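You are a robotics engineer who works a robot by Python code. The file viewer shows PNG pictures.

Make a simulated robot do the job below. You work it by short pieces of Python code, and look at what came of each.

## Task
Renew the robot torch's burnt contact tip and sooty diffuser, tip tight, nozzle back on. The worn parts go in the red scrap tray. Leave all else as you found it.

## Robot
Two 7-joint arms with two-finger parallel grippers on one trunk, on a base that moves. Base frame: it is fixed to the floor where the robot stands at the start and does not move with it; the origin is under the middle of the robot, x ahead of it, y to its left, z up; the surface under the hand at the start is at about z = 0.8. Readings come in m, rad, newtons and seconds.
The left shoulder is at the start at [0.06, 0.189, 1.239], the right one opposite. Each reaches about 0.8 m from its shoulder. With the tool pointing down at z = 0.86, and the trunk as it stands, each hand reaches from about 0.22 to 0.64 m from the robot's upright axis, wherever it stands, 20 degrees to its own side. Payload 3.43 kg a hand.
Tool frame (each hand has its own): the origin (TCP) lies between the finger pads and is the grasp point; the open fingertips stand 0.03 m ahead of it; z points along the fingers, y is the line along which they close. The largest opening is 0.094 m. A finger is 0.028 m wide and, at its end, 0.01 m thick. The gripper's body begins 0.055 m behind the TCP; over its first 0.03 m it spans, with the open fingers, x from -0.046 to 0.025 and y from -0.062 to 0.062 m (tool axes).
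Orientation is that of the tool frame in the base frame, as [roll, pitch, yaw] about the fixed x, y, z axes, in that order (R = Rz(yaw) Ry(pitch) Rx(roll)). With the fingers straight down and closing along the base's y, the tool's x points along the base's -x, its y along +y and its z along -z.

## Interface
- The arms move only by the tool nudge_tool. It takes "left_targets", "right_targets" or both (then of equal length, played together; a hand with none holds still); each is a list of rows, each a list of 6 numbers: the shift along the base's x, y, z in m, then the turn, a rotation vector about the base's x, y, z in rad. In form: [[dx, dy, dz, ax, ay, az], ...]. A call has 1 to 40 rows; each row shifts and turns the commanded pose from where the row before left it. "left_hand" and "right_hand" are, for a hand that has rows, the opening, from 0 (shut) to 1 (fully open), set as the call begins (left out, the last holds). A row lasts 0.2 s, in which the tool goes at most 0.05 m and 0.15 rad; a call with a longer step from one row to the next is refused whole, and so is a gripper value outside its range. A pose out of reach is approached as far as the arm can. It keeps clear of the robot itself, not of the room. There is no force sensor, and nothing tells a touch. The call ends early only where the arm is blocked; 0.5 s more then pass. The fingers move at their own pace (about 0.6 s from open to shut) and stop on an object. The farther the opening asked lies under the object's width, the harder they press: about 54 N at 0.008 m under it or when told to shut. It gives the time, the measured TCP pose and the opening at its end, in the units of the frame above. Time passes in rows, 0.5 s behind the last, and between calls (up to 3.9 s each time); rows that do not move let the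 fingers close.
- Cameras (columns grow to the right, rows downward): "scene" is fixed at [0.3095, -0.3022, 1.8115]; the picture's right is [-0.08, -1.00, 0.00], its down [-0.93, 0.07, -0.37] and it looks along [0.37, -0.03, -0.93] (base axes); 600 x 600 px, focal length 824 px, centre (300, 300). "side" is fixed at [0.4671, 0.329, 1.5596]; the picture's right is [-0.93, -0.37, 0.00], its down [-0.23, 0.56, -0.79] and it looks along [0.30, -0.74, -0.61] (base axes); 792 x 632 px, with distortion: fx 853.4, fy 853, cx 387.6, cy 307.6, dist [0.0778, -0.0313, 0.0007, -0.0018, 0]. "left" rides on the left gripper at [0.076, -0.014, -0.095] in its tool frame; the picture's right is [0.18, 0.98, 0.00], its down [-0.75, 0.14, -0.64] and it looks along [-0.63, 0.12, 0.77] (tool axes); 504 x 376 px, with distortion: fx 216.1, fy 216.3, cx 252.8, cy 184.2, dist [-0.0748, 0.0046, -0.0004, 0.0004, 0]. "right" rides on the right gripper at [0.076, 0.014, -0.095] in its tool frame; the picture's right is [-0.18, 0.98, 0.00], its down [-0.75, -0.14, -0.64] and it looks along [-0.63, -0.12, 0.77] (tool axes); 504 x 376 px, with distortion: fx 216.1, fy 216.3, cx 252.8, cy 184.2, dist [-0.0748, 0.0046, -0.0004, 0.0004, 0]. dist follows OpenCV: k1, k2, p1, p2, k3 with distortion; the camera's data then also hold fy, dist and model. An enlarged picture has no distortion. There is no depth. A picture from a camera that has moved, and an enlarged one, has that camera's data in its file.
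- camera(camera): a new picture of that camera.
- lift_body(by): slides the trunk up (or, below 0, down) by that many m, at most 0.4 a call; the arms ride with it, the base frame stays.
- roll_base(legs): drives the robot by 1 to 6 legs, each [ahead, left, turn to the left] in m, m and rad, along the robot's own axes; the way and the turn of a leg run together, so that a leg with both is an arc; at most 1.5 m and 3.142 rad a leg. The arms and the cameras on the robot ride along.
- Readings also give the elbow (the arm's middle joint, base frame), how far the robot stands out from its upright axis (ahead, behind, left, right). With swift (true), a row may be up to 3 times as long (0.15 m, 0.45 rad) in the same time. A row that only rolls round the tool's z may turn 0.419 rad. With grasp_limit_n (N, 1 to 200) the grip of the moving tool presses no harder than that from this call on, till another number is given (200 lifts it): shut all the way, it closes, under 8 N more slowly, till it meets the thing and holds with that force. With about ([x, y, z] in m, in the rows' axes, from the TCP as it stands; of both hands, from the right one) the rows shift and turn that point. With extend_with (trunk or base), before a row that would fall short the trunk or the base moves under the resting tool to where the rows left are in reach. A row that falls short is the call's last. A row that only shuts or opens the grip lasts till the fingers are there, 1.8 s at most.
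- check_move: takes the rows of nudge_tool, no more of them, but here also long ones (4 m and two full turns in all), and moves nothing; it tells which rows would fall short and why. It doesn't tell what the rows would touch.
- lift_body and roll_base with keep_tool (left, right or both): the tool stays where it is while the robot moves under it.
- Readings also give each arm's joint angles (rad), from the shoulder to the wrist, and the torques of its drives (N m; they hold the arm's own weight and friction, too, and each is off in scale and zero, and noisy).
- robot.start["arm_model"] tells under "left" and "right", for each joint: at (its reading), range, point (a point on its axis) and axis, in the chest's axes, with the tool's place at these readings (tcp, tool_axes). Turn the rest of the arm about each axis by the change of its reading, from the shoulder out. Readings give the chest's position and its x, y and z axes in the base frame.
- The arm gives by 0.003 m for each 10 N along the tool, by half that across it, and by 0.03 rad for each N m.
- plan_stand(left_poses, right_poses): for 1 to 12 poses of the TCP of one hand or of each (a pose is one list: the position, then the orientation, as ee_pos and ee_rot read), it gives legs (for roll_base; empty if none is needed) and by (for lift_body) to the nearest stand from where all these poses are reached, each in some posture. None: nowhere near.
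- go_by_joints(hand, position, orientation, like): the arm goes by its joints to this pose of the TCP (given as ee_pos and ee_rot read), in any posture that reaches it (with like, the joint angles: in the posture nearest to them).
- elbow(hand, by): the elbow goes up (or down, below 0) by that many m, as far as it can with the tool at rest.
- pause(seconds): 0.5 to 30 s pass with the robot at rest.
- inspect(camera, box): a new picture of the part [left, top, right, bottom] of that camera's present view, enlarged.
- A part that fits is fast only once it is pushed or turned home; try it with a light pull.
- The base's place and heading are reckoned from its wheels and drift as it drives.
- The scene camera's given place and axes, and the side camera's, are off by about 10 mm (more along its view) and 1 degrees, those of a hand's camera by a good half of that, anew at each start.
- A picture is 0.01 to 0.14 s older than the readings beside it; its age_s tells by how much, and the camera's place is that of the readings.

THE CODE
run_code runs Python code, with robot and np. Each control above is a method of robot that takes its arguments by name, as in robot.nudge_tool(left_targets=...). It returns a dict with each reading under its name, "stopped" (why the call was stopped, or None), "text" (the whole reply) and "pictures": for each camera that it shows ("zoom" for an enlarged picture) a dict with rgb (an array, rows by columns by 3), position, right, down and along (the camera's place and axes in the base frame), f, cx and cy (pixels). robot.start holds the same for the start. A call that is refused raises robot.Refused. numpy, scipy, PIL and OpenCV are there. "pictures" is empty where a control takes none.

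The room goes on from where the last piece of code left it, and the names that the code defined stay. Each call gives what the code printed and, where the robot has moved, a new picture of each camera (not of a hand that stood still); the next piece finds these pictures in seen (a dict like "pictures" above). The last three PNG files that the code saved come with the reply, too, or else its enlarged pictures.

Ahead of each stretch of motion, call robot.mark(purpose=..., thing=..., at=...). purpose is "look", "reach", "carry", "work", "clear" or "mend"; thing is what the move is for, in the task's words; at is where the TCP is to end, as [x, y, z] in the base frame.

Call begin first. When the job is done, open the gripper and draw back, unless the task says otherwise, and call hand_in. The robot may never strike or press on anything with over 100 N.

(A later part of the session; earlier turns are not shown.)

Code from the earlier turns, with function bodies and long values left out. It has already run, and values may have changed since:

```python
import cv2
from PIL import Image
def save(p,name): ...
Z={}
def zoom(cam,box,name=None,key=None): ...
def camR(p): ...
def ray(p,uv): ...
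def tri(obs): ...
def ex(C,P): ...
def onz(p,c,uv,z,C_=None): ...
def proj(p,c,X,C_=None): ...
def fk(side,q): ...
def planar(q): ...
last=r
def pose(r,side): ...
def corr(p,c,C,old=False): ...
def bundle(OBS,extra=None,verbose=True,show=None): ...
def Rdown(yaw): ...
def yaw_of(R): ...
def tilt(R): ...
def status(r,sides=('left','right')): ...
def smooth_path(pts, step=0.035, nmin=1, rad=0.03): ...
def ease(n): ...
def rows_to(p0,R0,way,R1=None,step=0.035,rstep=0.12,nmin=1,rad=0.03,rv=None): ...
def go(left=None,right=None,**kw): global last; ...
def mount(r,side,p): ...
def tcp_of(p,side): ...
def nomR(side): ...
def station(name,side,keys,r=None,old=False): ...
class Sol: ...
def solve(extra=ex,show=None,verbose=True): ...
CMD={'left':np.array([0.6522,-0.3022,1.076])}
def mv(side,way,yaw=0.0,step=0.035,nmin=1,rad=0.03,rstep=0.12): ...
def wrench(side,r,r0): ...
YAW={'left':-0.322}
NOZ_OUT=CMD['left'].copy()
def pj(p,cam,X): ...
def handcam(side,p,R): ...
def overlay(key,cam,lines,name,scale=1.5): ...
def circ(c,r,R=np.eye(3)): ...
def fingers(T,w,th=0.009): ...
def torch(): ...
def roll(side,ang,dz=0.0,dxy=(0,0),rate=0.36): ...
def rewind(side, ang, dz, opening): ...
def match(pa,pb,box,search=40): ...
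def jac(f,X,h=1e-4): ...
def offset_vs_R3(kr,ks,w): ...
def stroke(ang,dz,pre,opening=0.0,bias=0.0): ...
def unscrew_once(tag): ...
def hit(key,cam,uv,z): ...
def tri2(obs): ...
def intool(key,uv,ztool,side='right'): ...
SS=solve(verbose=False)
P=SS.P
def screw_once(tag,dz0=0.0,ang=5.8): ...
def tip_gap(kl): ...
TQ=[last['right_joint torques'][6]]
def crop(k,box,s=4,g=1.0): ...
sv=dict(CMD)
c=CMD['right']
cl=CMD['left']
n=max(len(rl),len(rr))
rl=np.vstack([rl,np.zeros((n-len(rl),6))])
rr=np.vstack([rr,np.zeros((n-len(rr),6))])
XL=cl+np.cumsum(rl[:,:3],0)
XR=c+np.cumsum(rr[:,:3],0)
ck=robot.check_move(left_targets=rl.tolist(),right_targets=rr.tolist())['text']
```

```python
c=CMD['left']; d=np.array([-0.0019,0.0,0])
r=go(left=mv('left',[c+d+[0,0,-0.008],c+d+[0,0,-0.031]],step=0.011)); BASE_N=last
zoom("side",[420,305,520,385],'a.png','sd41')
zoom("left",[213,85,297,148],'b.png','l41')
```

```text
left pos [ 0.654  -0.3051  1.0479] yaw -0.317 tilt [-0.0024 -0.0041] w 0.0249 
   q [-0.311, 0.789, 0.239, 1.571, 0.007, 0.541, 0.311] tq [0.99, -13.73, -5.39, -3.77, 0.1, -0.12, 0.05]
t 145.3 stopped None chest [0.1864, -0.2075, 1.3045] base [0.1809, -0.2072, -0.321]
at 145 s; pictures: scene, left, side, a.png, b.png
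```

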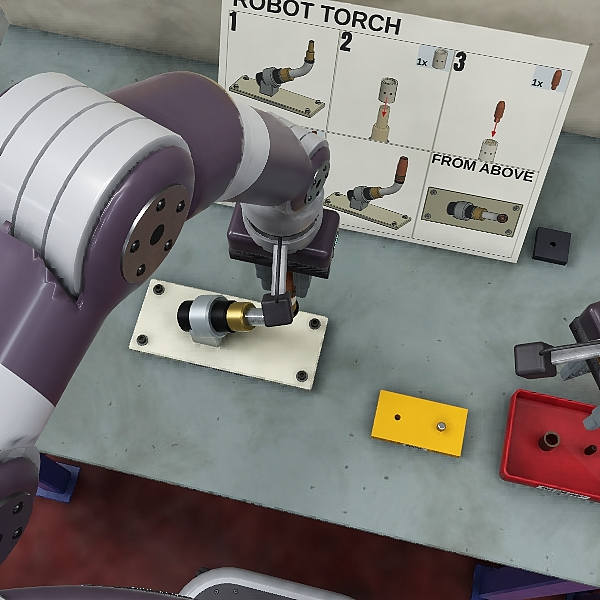

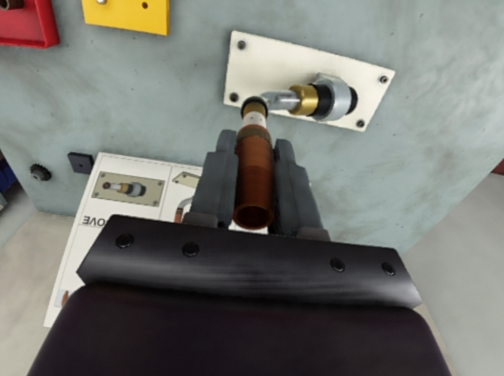

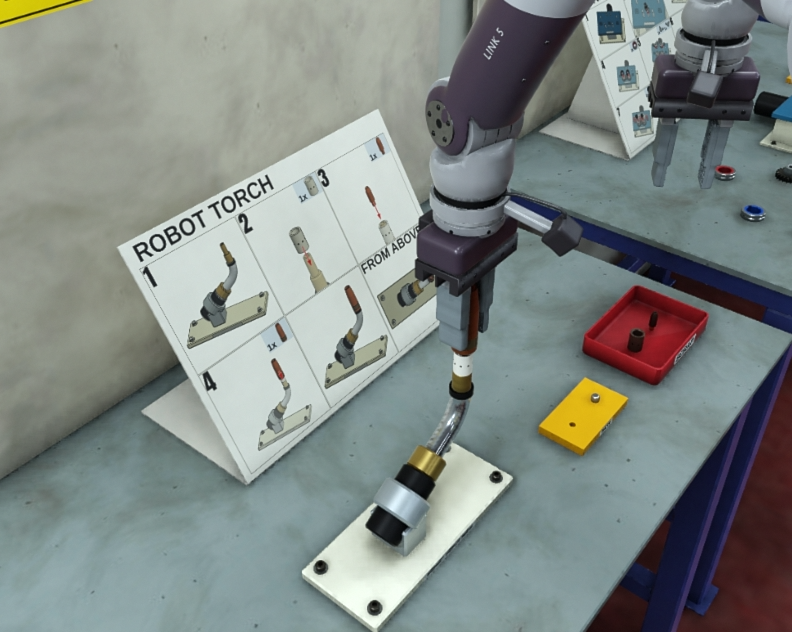

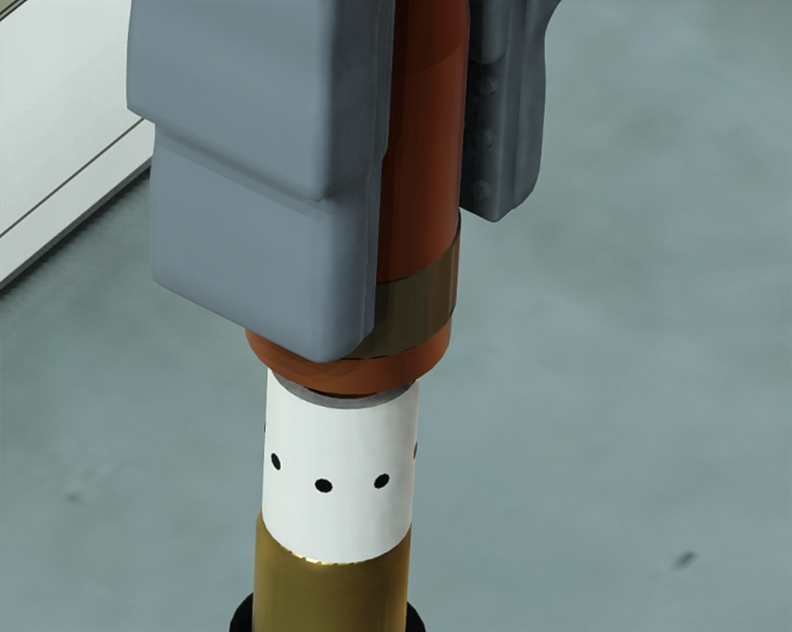

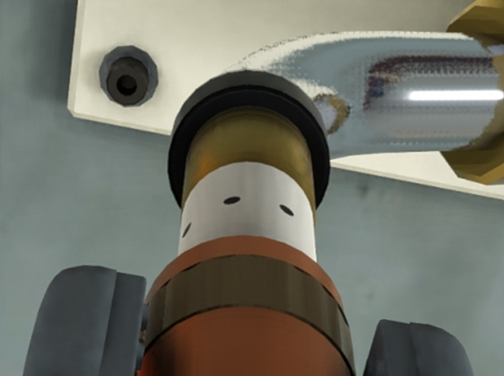

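```python
robot.mark(purpose="work",thing="nozzle: push it home on the torch",at=[0.653,-0.305,0.9945])
c=CMD['left']; print(c)
r=go(left=mv('left',[c+[0.0004,0,-0.003],c+[0.0004,0,-0.012]],step=0.005)); w=wrench('left',last,BASE_N); print(w)
if w[2]>-7 and last['left_ee_pos'][2]<1.039:
    c=CMD['left']
    r=go(left=mv('left',[c+[0,0,-0.024]],step=0.007)); print(wrench('left',last,BASE_N),CMD['left'])
zoom("side",[400,310,532,415],'a.png','sd42')
```

```text
[ 0.6508 -0.3051  1.048 ]
left pos [ 0.6525 -0.3056  1.0344] yaw -0.317 tilt [-0.0024 -0.0041] w 0.0249 
   q [-0.312, 0.817, 0.25, 1.557, 0.007, 0.518, 0.311] tq [1.14, -14.28, -5.27, -3.43, 0.16, -0.11, 0.01]
t 146.4 stopped None chest [0.1865, -0.2076, 1.3045] base [0.1809, -0.2072, -0.321]
[-1.32  1.31  0.97 -0.39 -0.15 -0.04]
left pos [ 0.6534 -0.3049  1.0125] yaw -0.317 tilt [-0.0008 -0.0025] w 0.0249 
   q [-0.312, 0.867, 0.265, 1.529, 0.003, 0.476, 0.312] tq [-0.08, -13.83, -5.1, -2.56, 0.26, 0.08, 0.05]
t 147.9 stopped None chest [0.1867, -0.2074, 1.3045] base [0.1809, -0.2072, -0.32]
[-4.59  0.44  1.59 -0.25 -0.55  0.  ] [ 0.6512 -0.3051  1.012 ]
at 148 s; pictures: scene, left, side, a.png
```

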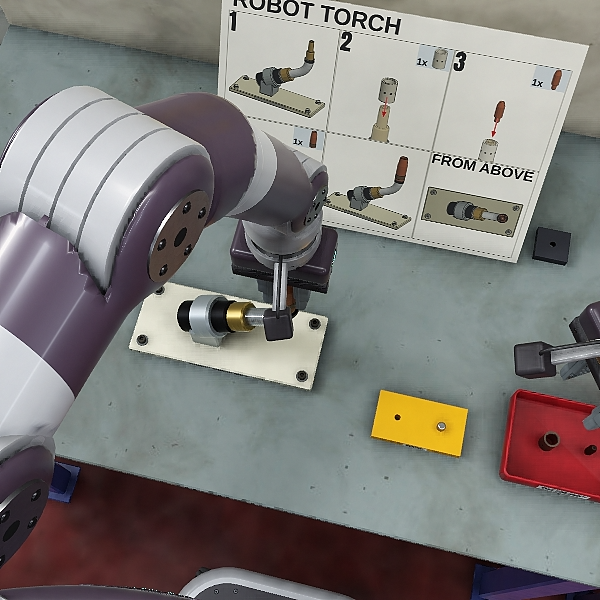

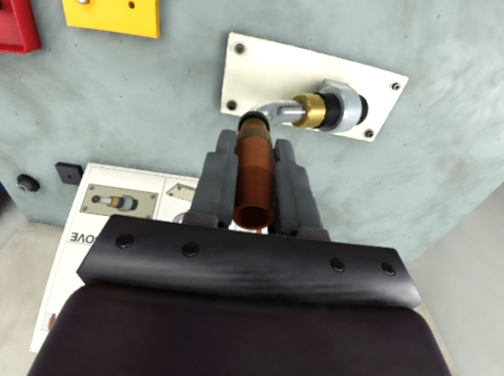

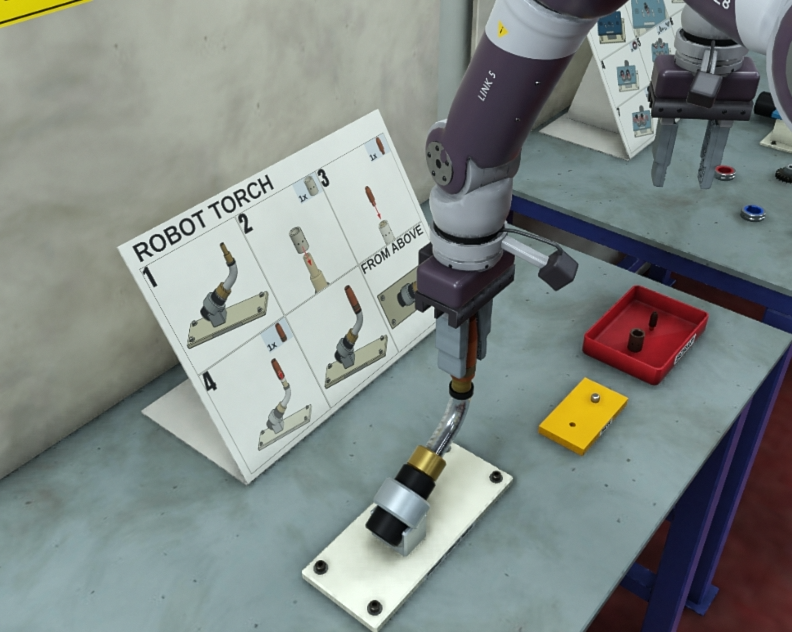

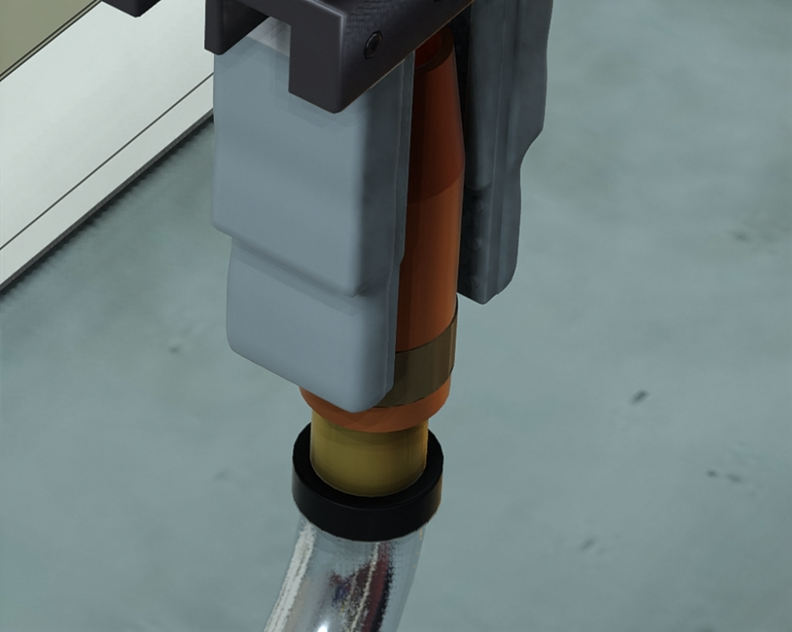

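```python
c=CMD['left']
r=go(left=mv('left',[c+[0.0007,0,-0.005],[c[0]+0.0007,c[1],0.9880]],yaw=-0.35,step=0.005)); YAW['left']-=0.35
print(wrench('left',last,BASE_N),CMD['left'])
zoom("side",[400,310,532,415],'a.png','sd43')
Image.fromarray(np.hstack([crop(k,(280,420,460,560),3,0.7) for k in('sd_g0','sd43')])).save('b.png')
```

```text
left pos [ 0.6532 -0.3057  0.9942] yaw -0.664 tilt [-0.0006  0.0025] w 0.0249 
   q [-0.312, 0.92, 0.272, 1.485, -0.002, 0.464, -0.03] tq [-1.31, -9.16, -2.64, -1.89, 0.1, -0.63, -0.21]
t 149.8 stopped None chest [0.1836, -0.2062, 1.3031] base [0.1809, -0.2071, -0.32]
[ -3.38  -2.98 -10.79  -0.12  -0.75  -0.26] [ 0.6519 -0.3051  0.988 ]
at 150 s; pictures: scene, left, side, a.png, b.png
```

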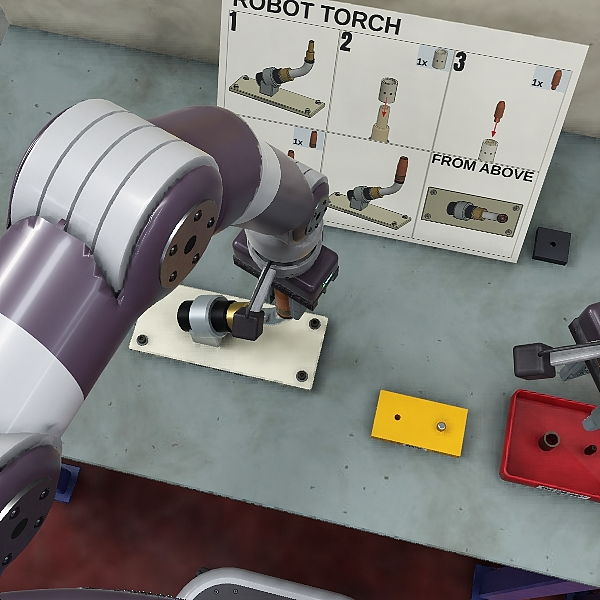

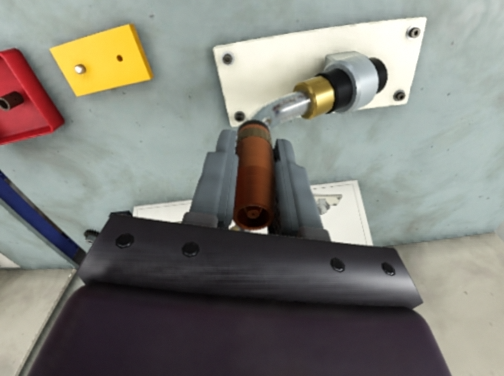

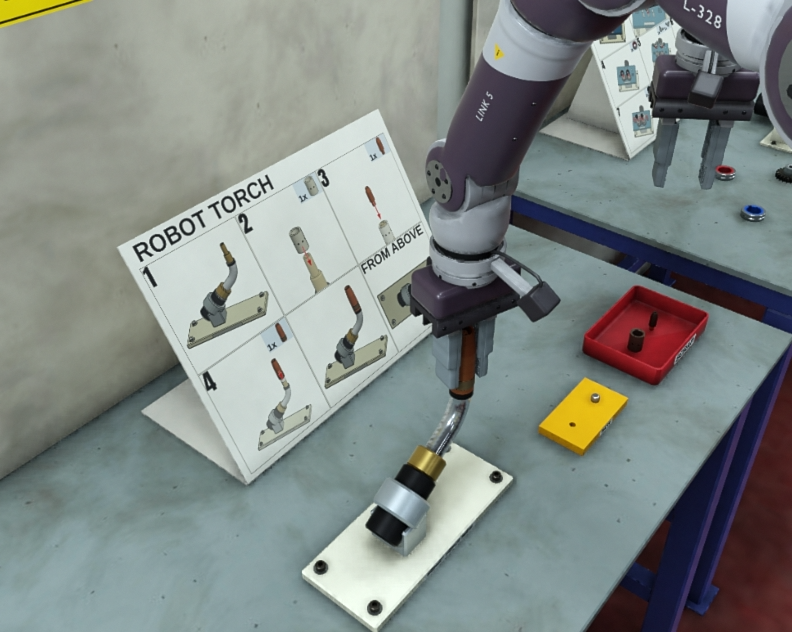

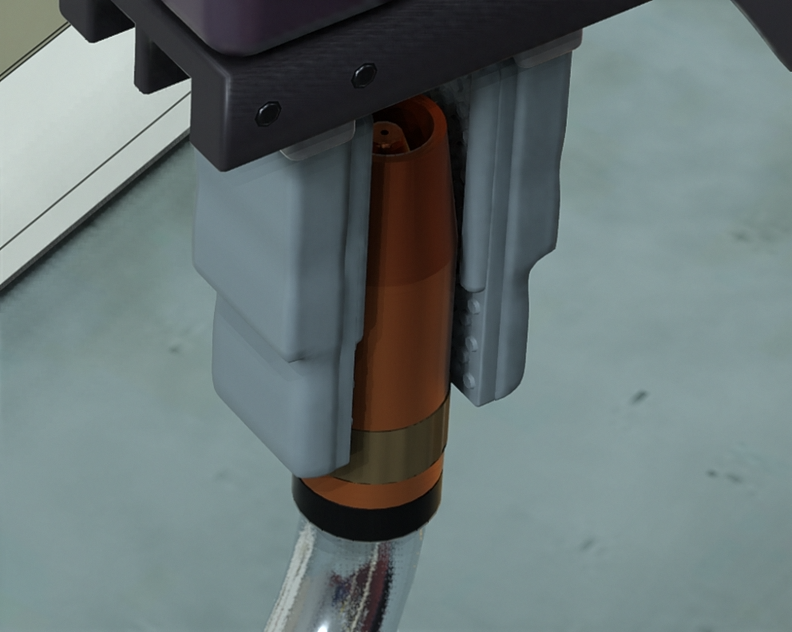

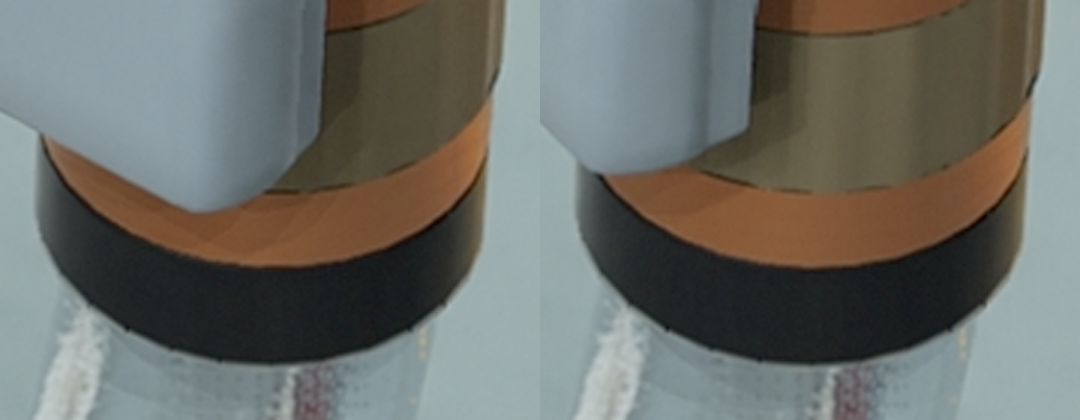

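```python
c=CMD['left']
r=go(left=mv('left',[[c[0],c[1],0.9962]],step=0.004)); print(wrench('left',last,BASE_N),CMD['left'])
zoom("side",[400,310,532,415],None,'sd44')
print(match(Z['sd43'],Z['sd44'],(365,410,445,500),15),match(Z['sd_g0'],Z['sd44'],(395,400,450,500),15))
Image.fromarray(np.hstack([crop(k,(280,420,460,560),3,0.7) for k in('sd_g0','sd44')])).save('b.png')
```

```text
left pos [ 0.6533 -0.3057  0.9942] yaw -0.669 tilt [-0.0027  0.0014] w 0.0249 
   q [-0.314, 0.908, 0.278, 1.497, -0.003, 0.457, -0.031] tq [-0.38, -15.89, -6.07, -3.52, 0.08, -0.1, 0.04]
t 150.6 stopped None chest [0.1865, -0.2085, 1.3031] base [0.1809, -0.2072, -0.321]
[-4.37 -0.17  4.94  0.04 -0.84 -0.02] [ 0.6519 -0.3051  0.9962]
(array([-0.04515397, -0.06351136]), np.float32(0.99639654)) (array([0.22122101, 0.04599282]), np.float32(0.95984644))
at 151 s; pictures: scene, side, b.png
```

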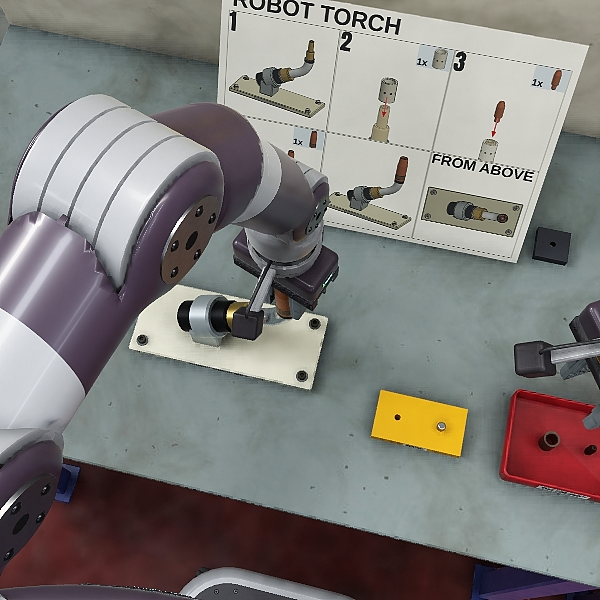

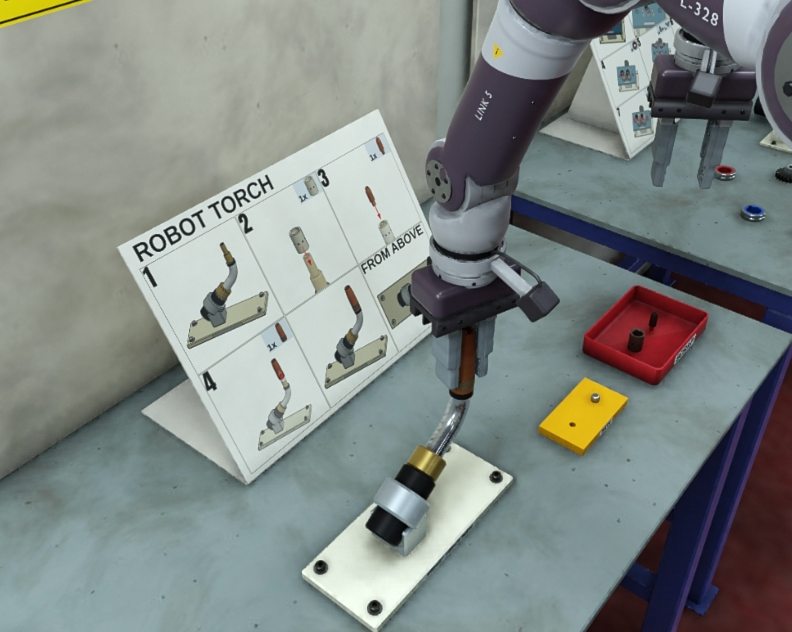

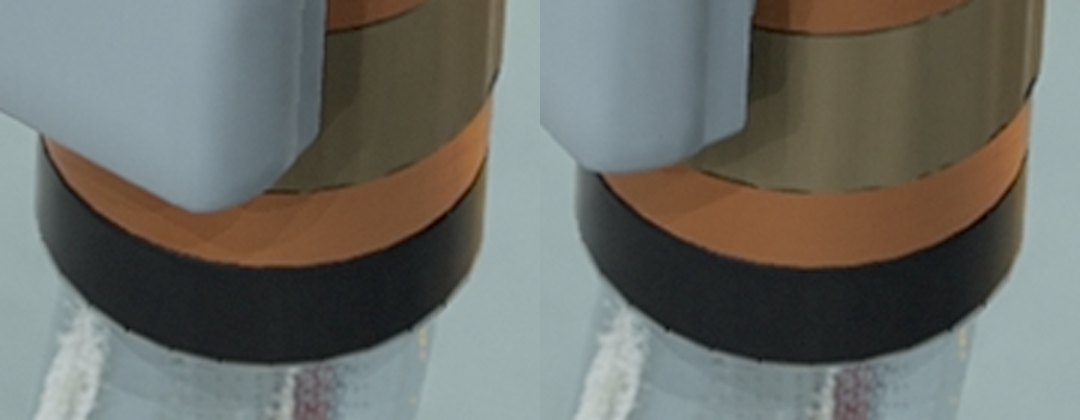

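```python
robot.mark(purpose="clear",thing="nozzle",at=[0.51,-0.12,1.12])
c=CMD['left']
rl=np.vstack([np.zeros((2,6)),mv('left',[c+[0,0,0.105],[0.51,-0.12,1.12]],step=0.035,rad=0.03)])
ck=robot.check_move(left_targets=rl.tolist())['text']; print(ck)
if 'every row' in ck: r=go(left=rl,left_hand=0.8)
zoom("side",[400,310,530,440],'a.png','sd_end'); zoom("scene",[230,250,330,350],'b.png','sc_end'); zoom("scene",[360,360,600,520],'c.png')
print('nozzle shift px',match(Z['sd_noz'],Z['sd_end'],(305,280,460,445),15),match(Z['sc_noz'],Z['sc_end'],(260,240,420,420),15))
```

```text
every row is in reach
left pos [ 0.5116 -0.1214  1.1208] yaw -0.67 tilt [-0.0033 -0.0058] w 0.0749 
   q [-0.012, 0.082, 0.452, 2.365, 0.021, 0.239, -0.356] tq [0.22, -5.53, -3.51, -2.36, 0.1, -0.03, 0.03]
t 154.0 stopped None chest [0.1848, -0.206, 1.303] base [0.1809, -0.2072, -0.321]
nozzle shift px (array([-0.00987338,  0.04172342]), np.float32(0.9984688)) (array([ 0.02923525, -0.01394083]), np.float32(0.9977105))
at 154 s; pictures: scene, left, side, a.png, b.png, c.png
```

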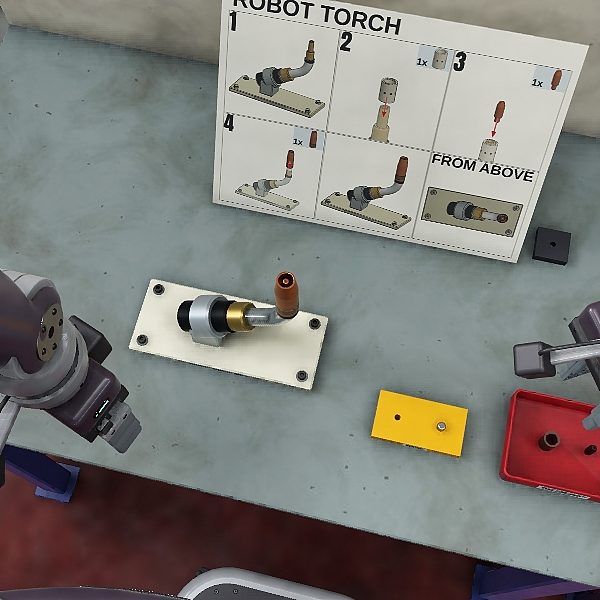

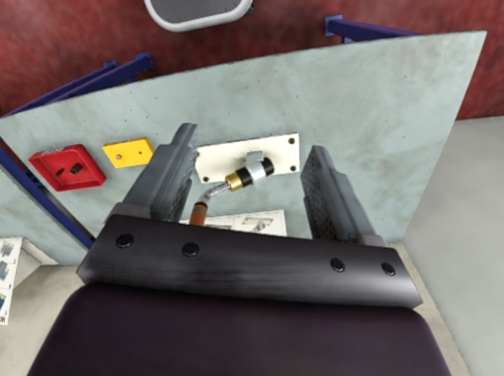

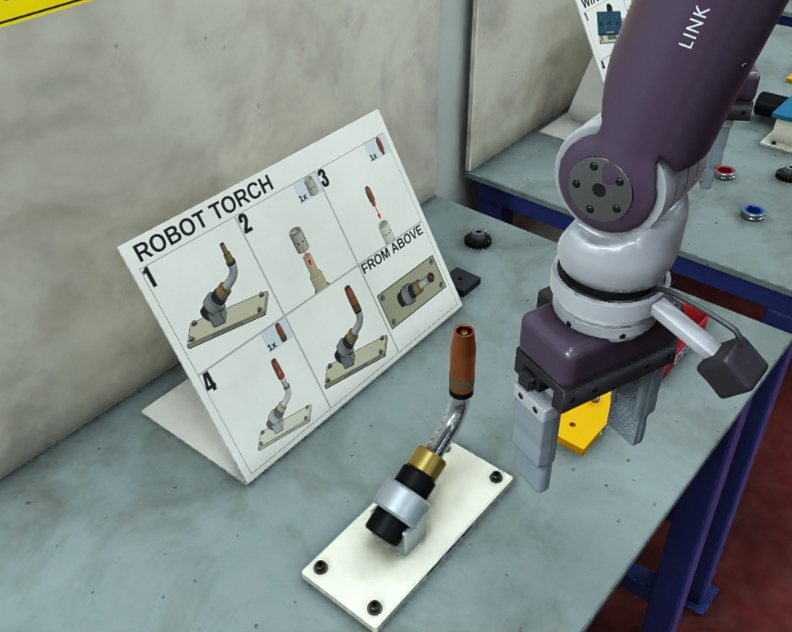

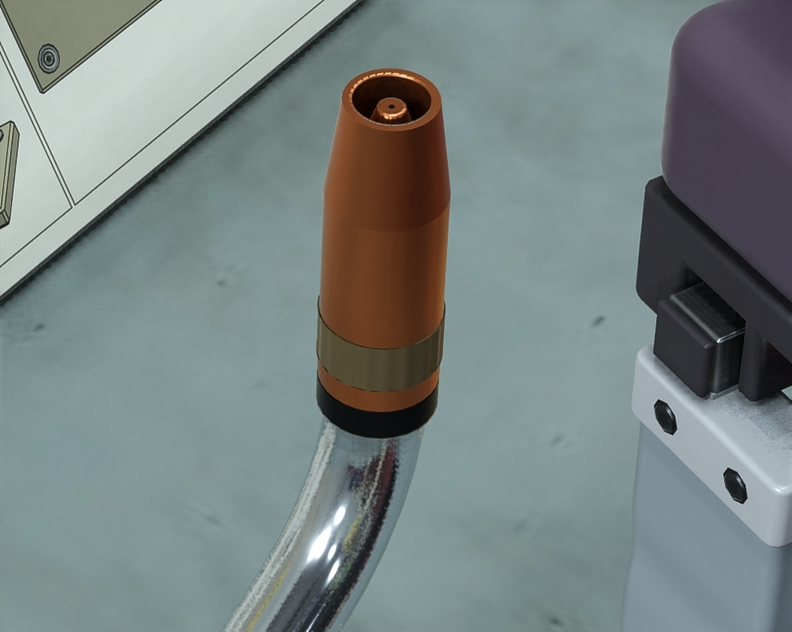

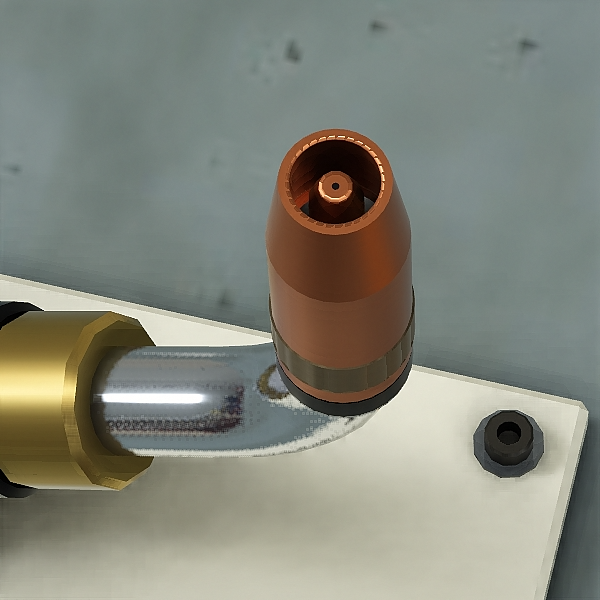

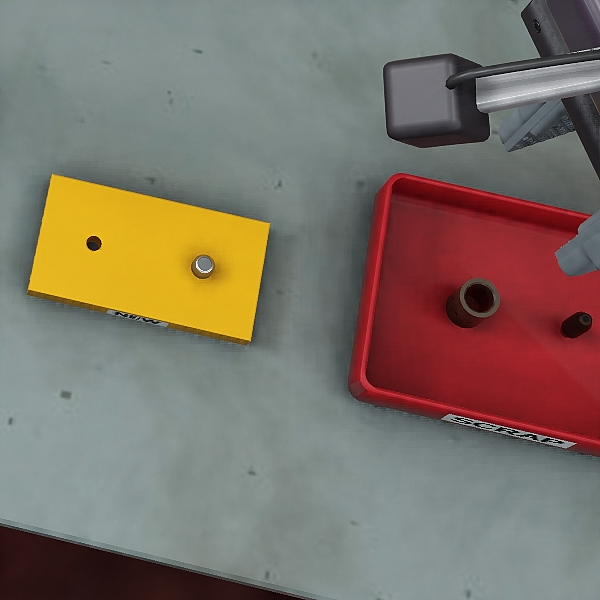

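Request:
hand_in()

```text
Handed in.
```

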